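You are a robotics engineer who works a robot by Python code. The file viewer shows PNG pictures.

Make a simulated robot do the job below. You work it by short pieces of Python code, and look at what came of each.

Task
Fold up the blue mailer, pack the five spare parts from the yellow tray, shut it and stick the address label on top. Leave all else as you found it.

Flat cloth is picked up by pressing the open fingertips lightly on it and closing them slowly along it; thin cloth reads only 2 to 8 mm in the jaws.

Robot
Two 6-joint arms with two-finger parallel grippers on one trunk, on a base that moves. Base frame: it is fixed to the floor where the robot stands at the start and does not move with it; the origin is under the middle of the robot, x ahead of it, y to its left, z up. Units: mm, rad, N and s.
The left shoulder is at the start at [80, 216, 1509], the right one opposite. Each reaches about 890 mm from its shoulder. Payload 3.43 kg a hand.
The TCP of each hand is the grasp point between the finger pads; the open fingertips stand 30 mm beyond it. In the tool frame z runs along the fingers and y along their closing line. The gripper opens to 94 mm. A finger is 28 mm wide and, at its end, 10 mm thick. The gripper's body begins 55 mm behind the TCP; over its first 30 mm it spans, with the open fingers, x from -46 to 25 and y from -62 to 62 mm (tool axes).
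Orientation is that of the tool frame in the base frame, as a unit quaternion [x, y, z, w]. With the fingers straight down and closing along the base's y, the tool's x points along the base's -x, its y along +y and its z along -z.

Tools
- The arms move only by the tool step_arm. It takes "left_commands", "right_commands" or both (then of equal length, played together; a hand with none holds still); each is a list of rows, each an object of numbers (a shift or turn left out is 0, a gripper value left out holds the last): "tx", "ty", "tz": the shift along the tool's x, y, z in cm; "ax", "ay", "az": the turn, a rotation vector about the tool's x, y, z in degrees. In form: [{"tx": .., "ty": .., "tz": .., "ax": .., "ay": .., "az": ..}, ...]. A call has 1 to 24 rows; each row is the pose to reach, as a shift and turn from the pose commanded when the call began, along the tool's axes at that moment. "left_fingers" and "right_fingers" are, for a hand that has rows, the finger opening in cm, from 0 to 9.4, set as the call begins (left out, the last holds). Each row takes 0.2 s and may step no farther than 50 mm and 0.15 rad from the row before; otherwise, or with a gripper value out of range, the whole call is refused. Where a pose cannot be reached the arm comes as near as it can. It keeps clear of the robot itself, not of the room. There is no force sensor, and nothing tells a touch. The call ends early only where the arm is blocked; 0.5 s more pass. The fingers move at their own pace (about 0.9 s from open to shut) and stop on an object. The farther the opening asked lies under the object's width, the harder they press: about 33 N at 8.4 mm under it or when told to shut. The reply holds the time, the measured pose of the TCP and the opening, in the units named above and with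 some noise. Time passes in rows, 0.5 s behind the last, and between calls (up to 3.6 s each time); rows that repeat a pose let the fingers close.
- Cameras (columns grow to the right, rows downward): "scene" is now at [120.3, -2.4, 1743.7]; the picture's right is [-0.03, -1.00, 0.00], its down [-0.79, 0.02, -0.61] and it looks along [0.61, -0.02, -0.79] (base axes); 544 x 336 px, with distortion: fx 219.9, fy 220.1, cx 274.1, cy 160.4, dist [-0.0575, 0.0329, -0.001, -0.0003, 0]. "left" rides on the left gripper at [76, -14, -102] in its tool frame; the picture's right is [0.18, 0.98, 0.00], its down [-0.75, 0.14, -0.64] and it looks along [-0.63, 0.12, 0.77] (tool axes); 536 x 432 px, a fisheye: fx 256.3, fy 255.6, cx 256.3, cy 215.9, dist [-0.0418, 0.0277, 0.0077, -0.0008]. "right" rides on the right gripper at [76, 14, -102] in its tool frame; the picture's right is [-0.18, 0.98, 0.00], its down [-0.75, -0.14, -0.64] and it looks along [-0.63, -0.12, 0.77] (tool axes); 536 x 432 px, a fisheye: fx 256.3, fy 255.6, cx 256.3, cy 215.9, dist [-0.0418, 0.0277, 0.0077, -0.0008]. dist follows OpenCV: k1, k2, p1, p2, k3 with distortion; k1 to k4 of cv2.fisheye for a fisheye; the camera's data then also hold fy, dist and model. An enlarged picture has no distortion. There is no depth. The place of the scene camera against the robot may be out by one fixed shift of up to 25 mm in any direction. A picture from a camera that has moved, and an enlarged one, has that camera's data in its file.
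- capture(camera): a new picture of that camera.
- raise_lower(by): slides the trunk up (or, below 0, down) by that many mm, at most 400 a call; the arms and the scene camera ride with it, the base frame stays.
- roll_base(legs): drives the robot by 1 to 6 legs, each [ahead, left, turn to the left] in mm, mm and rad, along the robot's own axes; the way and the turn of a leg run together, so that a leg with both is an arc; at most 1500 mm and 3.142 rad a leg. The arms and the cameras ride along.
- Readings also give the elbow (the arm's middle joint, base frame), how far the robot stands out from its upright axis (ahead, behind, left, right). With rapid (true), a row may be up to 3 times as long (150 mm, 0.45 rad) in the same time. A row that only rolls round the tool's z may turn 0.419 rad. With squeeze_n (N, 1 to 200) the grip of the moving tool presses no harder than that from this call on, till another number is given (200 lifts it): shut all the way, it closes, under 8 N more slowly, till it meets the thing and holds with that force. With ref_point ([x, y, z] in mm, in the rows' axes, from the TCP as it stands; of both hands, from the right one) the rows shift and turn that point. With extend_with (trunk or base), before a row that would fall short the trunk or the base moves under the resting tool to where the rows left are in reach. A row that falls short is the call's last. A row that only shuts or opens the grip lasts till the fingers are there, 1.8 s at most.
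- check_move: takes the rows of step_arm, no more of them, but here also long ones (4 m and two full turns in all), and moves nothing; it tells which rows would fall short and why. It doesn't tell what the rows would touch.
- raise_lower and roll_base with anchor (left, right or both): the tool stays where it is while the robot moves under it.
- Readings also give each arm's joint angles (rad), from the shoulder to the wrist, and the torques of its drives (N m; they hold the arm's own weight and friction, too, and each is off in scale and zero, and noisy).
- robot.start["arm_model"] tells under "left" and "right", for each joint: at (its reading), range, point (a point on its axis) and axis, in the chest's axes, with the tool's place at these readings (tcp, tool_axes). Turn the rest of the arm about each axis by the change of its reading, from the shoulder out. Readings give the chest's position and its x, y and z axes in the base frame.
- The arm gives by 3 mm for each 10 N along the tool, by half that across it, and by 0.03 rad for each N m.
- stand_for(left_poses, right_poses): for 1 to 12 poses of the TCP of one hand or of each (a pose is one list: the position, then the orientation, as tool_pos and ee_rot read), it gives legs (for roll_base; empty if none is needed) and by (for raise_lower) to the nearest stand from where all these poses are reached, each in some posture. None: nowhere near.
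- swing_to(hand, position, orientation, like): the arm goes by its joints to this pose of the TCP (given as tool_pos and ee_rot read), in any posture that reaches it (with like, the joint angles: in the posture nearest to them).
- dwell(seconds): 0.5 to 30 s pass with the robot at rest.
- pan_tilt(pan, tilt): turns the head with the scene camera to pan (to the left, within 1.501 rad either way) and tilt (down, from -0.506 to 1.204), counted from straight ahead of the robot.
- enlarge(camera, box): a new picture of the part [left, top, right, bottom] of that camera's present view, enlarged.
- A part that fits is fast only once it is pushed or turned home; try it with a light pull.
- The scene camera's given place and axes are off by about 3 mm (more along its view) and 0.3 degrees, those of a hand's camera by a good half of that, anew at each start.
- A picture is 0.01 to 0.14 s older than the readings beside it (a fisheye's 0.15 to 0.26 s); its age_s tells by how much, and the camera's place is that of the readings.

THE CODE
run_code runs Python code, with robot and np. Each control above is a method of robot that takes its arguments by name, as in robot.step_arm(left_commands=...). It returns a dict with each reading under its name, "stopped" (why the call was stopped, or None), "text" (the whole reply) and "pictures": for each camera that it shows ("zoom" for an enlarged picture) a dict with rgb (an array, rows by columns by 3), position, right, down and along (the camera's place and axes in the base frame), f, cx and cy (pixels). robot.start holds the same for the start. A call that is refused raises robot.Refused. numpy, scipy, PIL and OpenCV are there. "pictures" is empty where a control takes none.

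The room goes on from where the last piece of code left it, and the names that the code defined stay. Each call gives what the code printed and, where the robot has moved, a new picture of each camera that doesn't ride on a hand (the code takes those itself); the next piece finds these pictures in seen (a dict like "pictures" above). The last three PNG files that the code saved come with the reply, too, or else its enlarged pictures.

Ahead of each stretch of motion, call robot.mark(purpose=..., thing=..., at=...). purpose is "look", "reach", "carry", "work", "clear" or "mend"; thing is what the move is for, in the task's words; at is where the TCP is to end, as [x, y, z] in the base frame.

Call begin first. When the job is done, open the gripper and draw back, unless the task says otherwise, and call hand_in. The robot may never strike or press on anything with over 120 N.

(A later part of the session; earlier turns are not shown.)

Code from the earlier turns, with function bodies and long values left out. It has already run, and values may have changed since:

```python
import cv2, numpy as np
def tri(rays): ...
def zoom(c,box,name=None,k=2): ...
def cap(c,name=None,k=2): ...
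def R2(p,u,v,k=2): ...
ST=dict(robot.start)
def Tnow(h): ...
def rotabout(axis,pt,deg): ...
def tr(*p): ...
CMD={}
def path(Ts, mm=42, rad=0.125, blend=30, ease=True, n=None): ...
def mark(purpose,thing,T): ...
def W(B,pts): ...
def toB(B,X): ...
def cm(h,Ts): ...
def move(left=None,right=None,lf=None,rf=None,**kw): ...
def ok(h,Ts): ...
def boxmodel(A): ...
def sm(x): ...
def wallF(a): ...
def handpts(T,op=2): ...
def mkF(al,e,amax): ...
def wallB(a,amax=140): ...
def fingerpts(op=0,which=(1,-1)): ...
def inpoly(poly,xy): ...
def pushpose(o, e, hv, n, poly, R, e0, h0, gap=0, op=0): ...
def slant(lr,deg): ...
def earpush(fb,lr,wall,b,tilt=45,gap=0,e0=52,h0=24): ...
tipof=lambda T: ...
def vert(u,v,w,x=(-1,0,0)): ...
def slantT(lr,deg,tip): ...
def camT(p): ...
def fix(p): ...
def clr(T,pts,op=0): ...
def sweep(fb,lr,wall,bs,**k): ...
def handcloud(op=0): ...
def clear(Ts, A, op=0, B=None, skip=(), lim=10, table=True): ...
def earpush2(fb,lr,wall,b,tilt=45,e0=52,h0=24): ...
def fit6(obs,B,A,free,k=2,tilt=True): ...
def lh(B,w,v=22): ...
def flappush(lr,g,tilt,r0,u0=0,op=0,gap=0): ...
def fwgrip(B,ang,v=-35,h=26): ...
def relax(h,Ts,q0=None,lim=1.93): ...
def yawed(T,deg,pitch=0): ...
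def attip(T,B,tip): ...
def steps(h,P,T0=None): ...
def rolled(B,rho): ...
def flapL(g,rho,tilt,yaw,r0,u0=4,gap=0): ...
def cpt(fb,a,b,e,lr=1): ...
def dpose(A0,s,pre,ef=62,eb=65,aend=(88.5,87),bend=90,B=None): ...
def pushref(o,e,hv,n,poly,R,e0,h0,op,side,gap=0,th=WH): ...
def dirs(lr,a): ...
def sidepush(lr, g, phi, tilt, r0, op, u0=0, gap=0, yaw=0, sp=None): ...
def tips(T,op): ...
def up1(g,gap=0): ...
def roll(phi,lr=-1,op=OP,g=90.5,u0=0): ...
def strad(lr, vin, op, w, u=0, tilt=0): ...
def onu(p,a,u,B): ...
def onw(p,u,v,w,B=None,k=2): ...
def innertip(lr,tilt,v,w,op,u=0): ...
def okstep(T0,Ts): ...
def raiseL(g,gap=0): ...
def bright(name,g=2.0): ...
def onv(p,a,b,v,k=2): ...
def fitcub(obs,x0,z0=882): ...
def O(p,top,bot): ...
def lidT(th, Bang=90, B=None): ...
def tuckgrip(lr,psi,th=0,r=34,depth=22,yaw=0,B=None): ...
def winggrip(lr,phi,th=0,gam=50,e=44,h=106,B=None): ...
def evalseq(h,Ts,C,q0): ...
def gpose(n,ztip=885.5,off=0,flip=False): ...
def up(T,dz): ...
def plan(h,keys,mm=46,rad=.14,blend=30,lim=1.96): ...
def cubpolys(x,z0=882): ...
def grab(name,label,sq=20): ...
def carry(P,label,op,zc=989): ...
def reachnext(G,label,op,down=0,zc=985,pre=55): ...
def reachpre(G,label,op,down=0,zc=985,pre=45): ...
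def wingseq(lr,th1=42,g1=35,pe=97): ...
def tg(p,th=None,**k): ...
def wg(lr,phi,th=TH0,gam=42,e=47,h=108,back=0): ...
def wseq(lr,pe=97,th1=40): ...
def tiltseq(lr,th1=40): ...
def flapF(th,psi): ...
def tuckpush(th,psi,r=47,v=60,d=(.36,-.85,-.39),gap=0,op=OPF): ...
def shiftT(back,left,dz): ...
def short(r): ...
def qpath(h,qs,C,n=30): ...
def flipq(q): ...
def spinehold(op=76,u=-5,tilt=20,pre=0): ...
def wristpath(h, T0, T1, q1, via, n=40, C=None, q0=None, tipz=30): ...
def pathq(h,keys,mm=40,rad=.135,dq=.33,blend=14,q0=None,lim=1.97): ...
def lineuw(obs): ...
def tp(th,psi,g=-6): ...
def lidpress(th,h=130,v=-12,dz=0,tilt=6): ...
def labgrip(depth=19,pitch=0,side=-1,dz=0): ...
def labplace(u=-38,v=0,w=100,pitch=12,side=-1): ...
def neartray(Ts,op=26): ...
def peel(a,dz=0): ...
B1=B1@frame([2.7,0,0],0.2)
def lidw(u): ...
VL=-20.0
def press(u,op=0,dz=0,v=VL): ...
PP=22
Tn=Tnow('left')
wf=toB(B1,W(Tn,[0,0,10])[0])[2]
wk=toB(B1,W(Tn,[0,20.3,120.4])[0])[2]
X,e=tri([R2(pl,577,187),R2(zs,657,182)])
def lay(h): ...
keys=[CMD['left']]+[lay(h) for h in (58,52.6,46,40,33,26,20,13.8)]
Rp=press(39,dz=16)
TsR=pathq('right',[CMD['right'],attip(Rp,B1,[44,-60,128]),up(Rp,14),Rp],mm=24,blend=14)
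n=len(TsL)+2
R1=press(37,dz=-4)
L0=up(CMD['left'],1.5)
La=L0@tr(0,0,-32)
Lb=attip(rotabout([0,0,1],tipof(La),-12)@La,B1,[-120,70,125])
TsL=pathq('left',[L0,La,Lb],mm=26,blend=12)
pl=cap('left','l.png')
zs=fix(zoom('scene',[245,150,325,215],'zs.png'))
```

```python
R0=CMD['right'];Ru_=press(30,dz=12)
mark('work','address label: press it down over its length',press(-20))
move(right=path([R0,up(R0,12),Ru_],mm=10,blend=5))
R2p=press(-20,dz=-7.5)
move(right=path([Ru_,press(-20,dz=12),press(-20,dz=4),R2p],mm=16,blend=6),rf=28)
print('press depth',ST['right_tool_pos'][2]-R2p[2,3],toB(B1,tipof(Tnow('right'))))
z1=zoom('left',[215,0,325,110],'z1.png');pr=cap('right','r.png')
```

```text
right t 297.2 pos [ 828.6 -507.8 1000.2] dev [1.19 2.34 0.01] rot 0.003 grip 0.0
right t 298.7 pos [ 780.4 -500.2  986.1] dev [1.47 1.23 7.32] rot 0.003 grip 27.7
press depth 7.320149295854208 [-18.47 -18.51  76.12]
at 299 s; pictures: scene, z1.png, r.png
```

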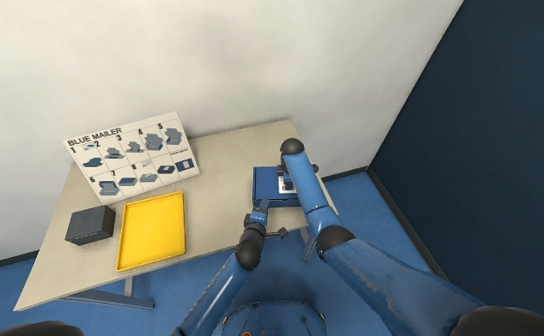

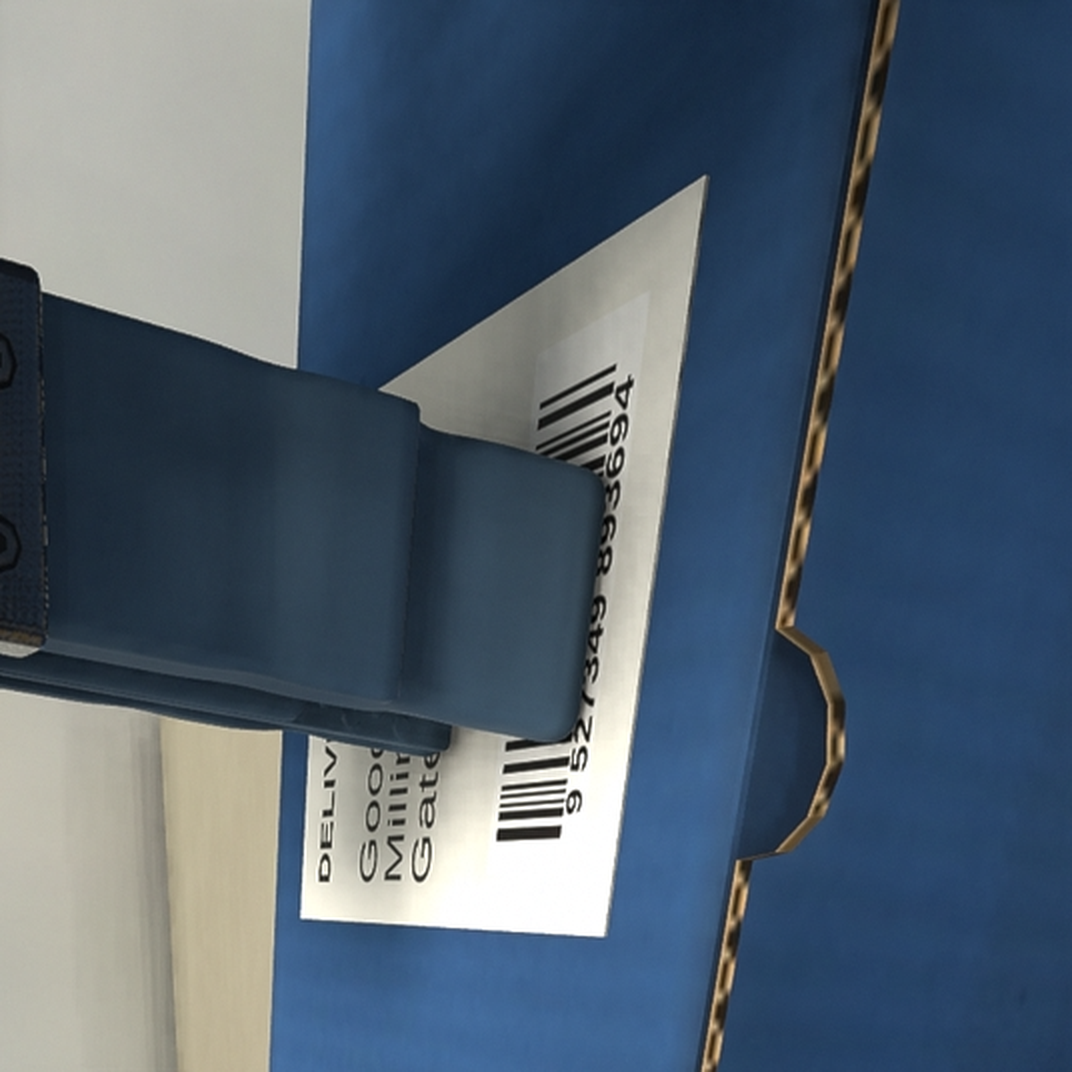

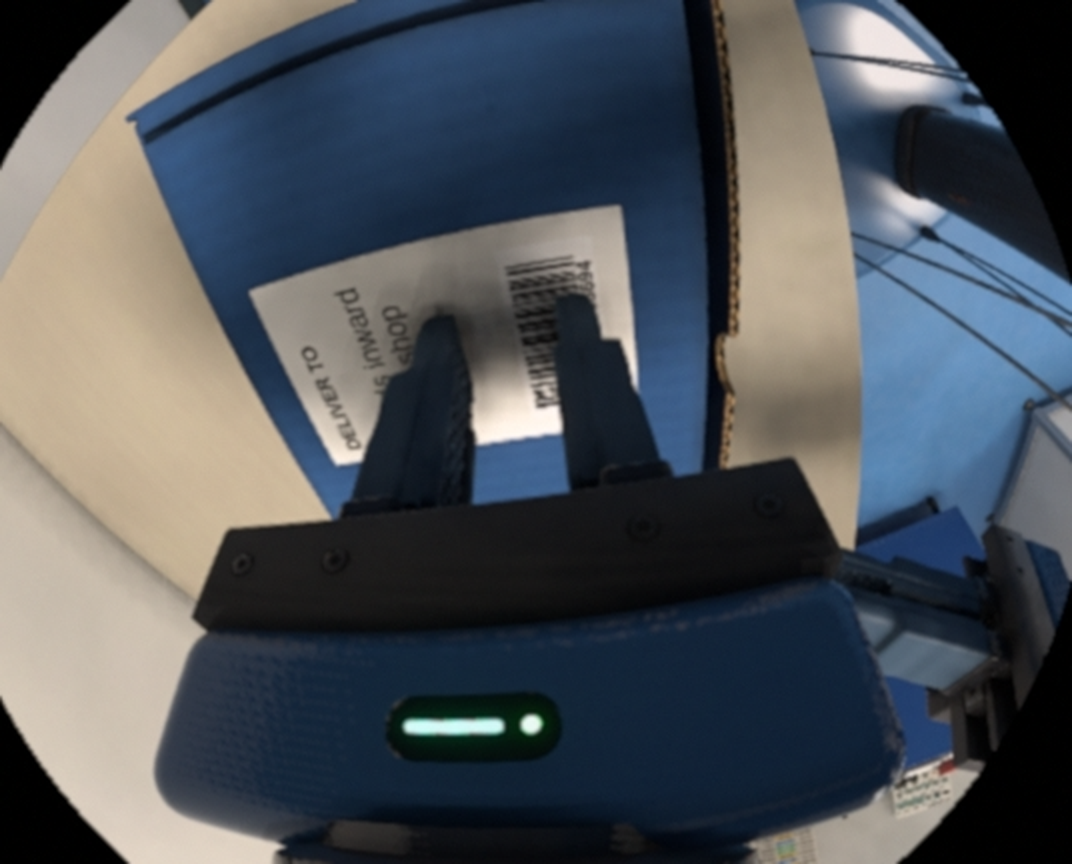

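```python
TR0=CMD['right'].copy(); TL0=CMD['left'].copy()
k1=up(TR0,35)
k2=attip(k1,B1,[-10,-130,190])
PR=pathq('right',[TR0,k1,k2])
print(len(PR),ok('right',PR))
for tip in ([-130,130,190],[-120,120,180],[-125,150,200],[-110,130,200]):
    kl=attip(TL0,B1,tip)
    PL=pathq('left',[TL0,kl])
    print(tip,len(PL),ok('left',PL), PL[-1][:3,3].round())
print([toB(B1,tipof(T)).round() for T in PR])
```

```text
right n 6 err 0.000 mg [1.59 1.64 0.98 2.85 0.04 1.51] qend [-0.07  0.5   1.59 -0.   -1.97 -1.49] elbow z 1178 maxdq 0.09
CM right 6 every row is in reach
6 True
left n 4 err 0.000 mg [1.29 0.77 0.4  2.25 1.39 0.76] qend [-0.4  -0.39  2.16 -0.27 -0.62  1.86] elbow z 1121 maxdq 0.16
CM left 4 every row is in reach
[-130, 130, 190] 4 True [ 672. -324. 1081.]
left n 3 err 0.000 mg [1.31 0.8  0.46 2.28 1.41 0.79] qend [-0.43 -0.35  2.11 -0.31 -0.6   1.91] elbow z 1121 maxdq 0.21
CM left 3 every row is in reach
[-120, 120, 180] 3 True [ 681. -335. 1071.]
left n 4 err 0.000 mg [1.31 0.76 0.37 2.27 1.38 0.79] qend [-0.31 -0.39  2.2  -0.11 -0.63  1.69] elbow z 1122 maxdq 0.22
CM left 4 every row is in reach
[-125, 150, 200] 4 True [ 681. -305. 1091.]
left n 4 err 0.000 mg [1.3  0.82 0.41 2.27 1.35 0.78] qend [-0.37 -0.33  2.15 -0.21 -0.65  1.79] elbow z 1121 maxdq 0.19
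CM left 4 every row is in reach
[-110, 130, 200] 4 True [ 692. -327. 1091.]
[array([-20., -20.,  89.]), array([-18., -37., 117.]), array([-16., -64., 138.]), array([-13., -91., 159.]), array([ -11., -118.,  180.]), array([ -10., -130.,  190.])]
at 299 s; pictures: scene
```

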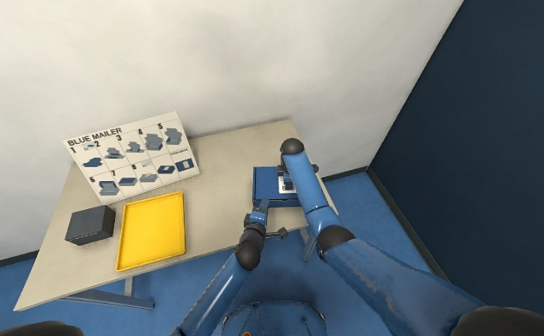

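```python
k1=up(TR0,30)
k2=attip(k1,B1,[-50,-180,190])
PR1=pathq('right',[TR0,k1],mm=22)
PR2=pathq('right',[k1,up(k1,20),k2])
kl=attip(TL0,B1,[-125,150,200])
PL=path([TL0,kl],mm=25,rad=.1)
print(len(PR1),len(PR2),len(PL))
assert ok('right',PR1+PR2) and ok('left',PL)
mark('clear','blue mailer',k2)
move(right=PR1)
r=move(right=PR2,left=PL,rf=80,lf=80)
pz=zoom('scene',[235,145,335,220],'z1.png')
pr=cap('right','r.png'); pl=cap('left','l.png')
```

```text
2 6 6
right n 8 err 0.000 mg [1.59 1.49 0.73 2.85 0.04 1.41] qend [ 0.03  0.34  1.84  0.   -1.97 -1.59] elbow z 1149 maxdq 0.14
CM right 8 every row is in reach
left n 6 err 0.000 mg [1.29 0.76 0.37 2.23 1.38 0.74] qend [-0.31 -0.39  2.2  -0.11 -0.63  1.69] elbow z 1121 maxdq 0.13
CM left 6 every row is in reach
right t 299.6 pos [ 780.4 -499.9 1008.7] dev [ 1.47  1.53 -0.08] rot 0.003 grip 28.3
left t 301.9 pos [ 682.7 -305.4 1090.8] dev [ 1.81 -0.48 -0.44] rot 0.004 grip 79.7
right t 301.9 pos [ 717.8 -650.5 1098.7] dev [ 1.88  2.09 -0.66] rot 0.004 grip 79.4
at 302 s; pictures: scene, z1.png, r.png, l.png
```

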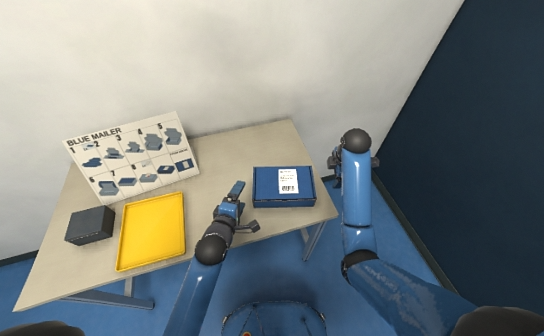

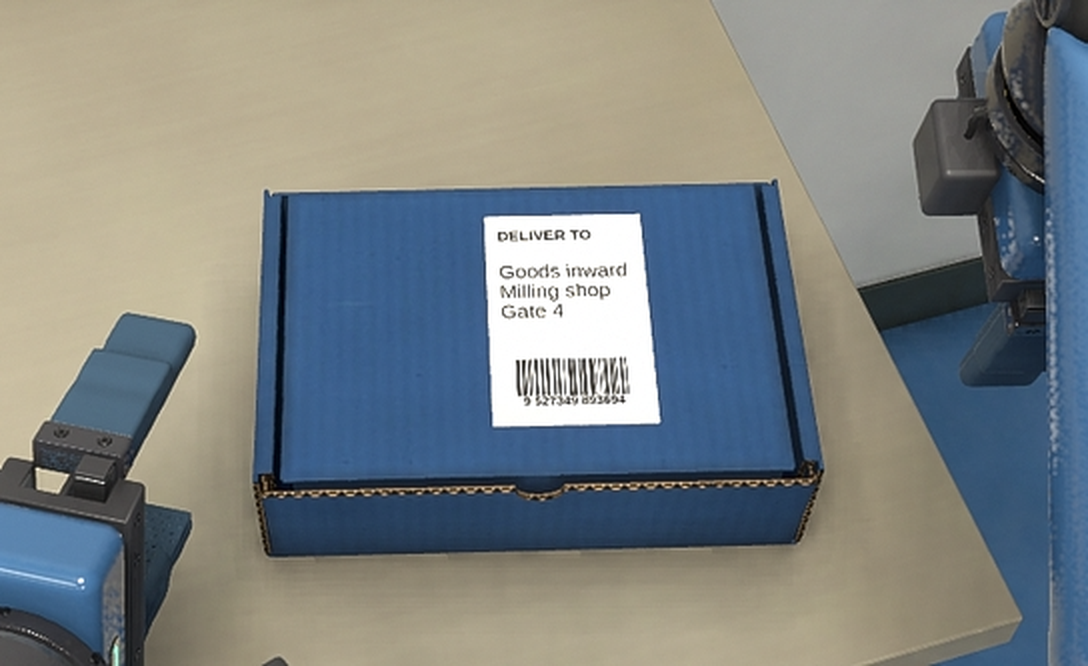

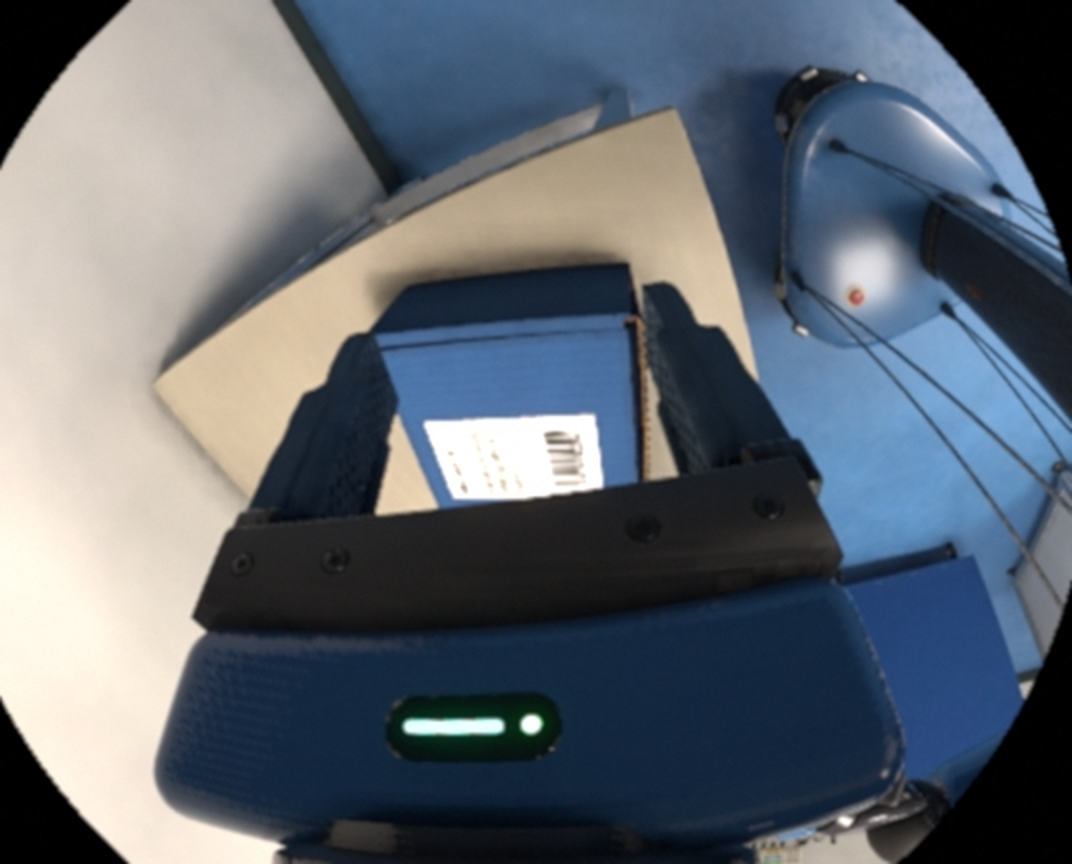

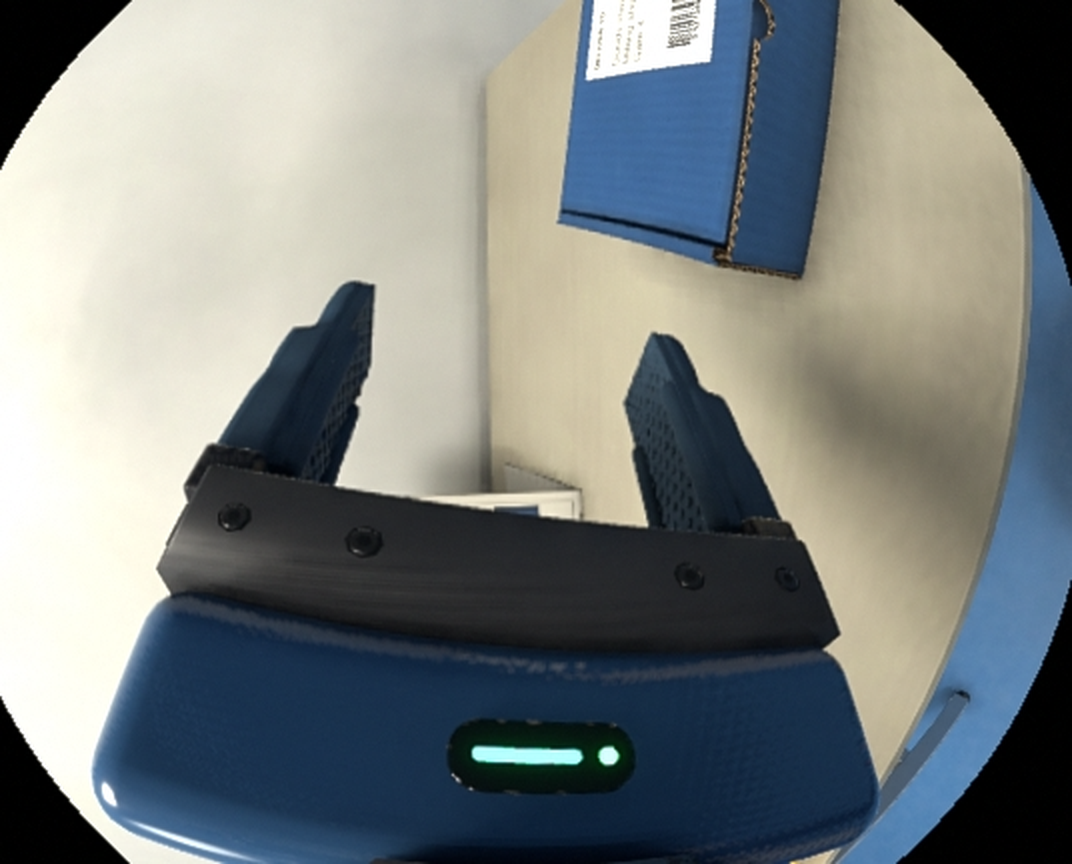

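```python
zoom('scene',[50,100,215,280],'z1.png')
zoom('left',[265,0,435,150],'z2.png')
zoom('right',[175,120,335,265],'z3.png')
```

```text
at 302 s; pictures: z1.png, z2.png, z3.png
```

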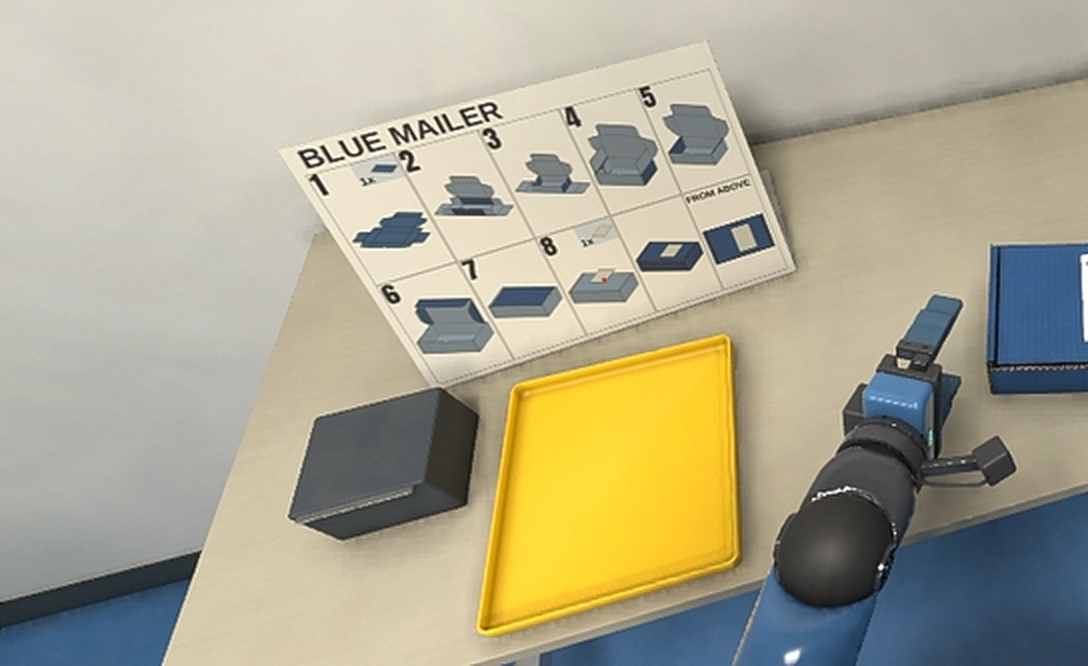

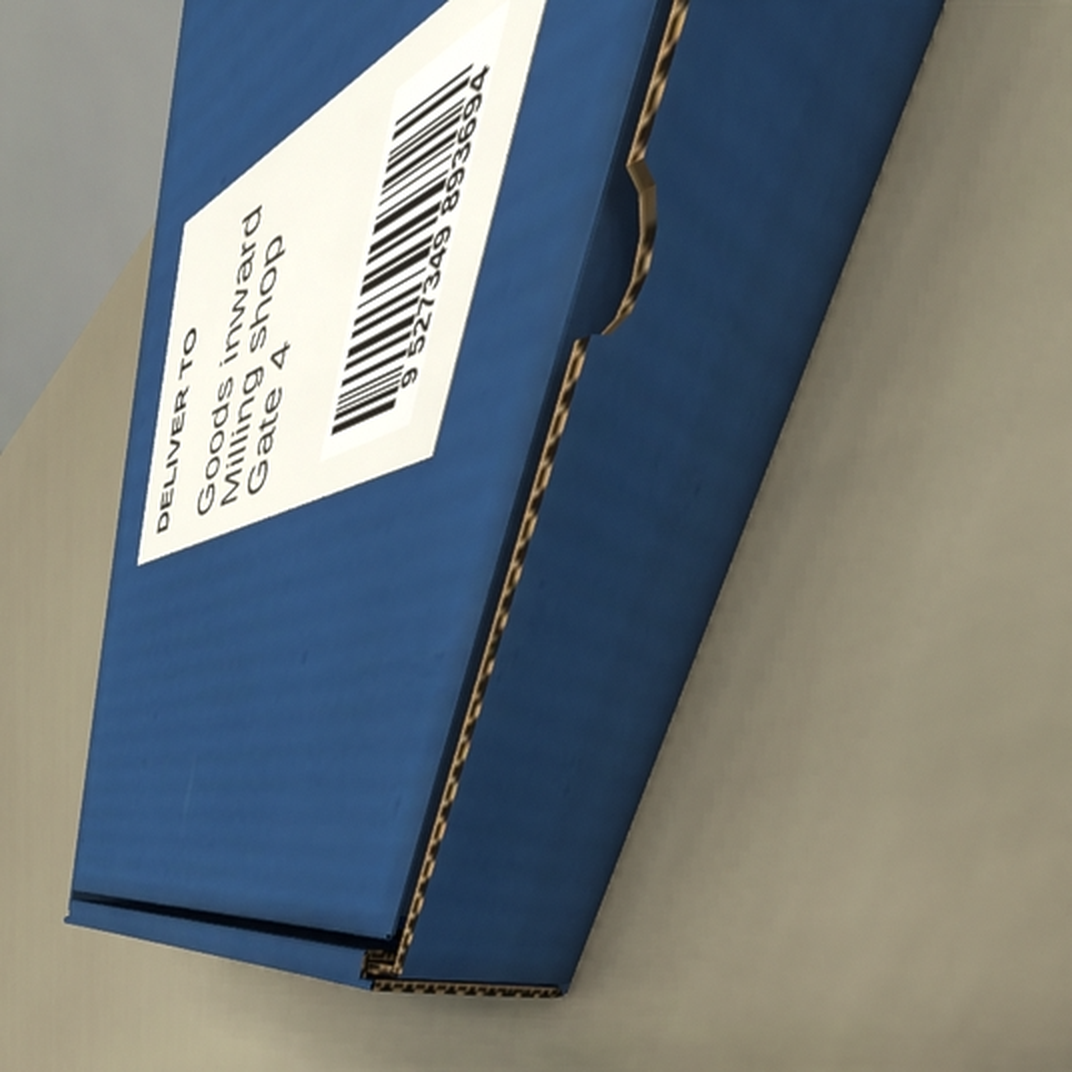

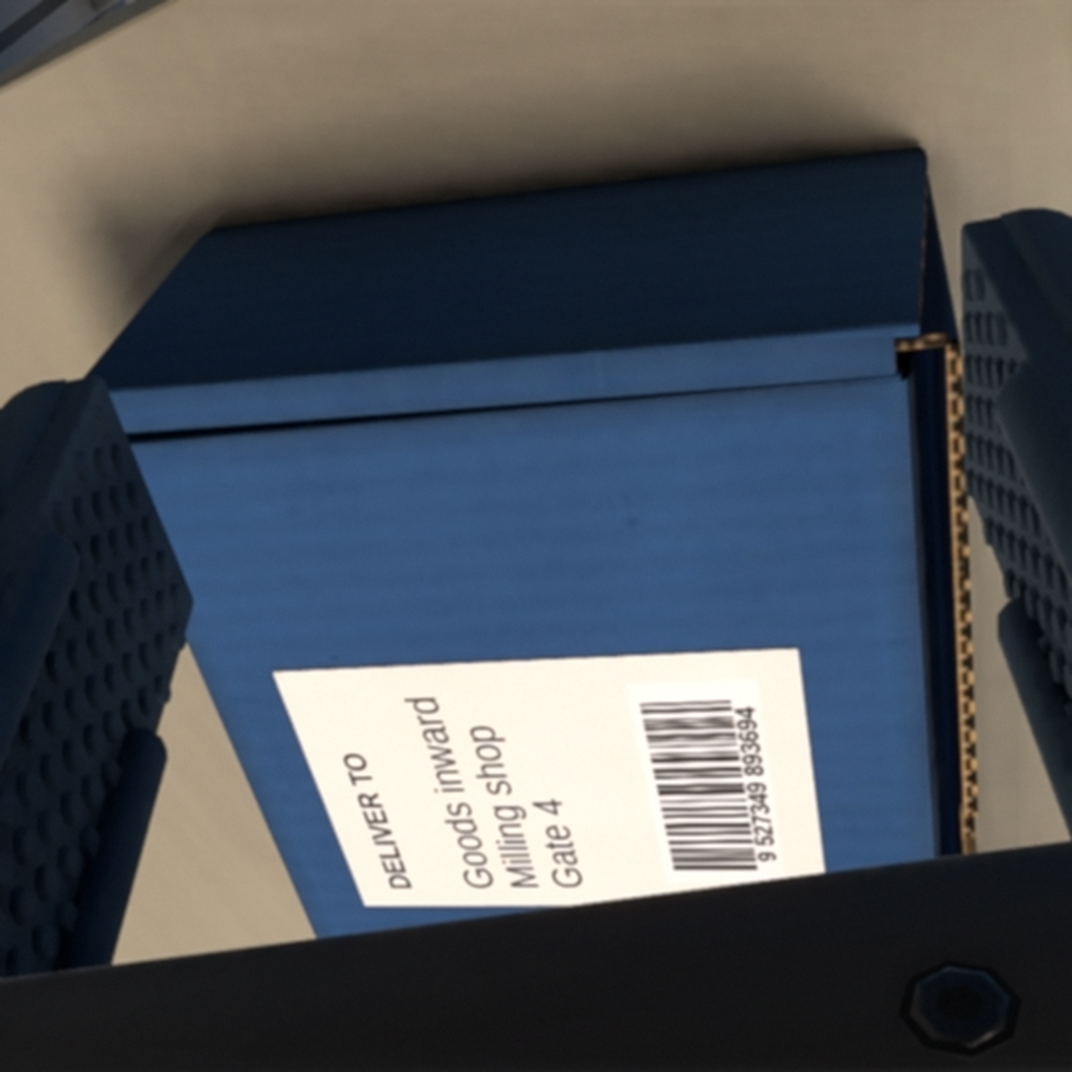

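Request:
hand_in()

```text
Handed in.
```

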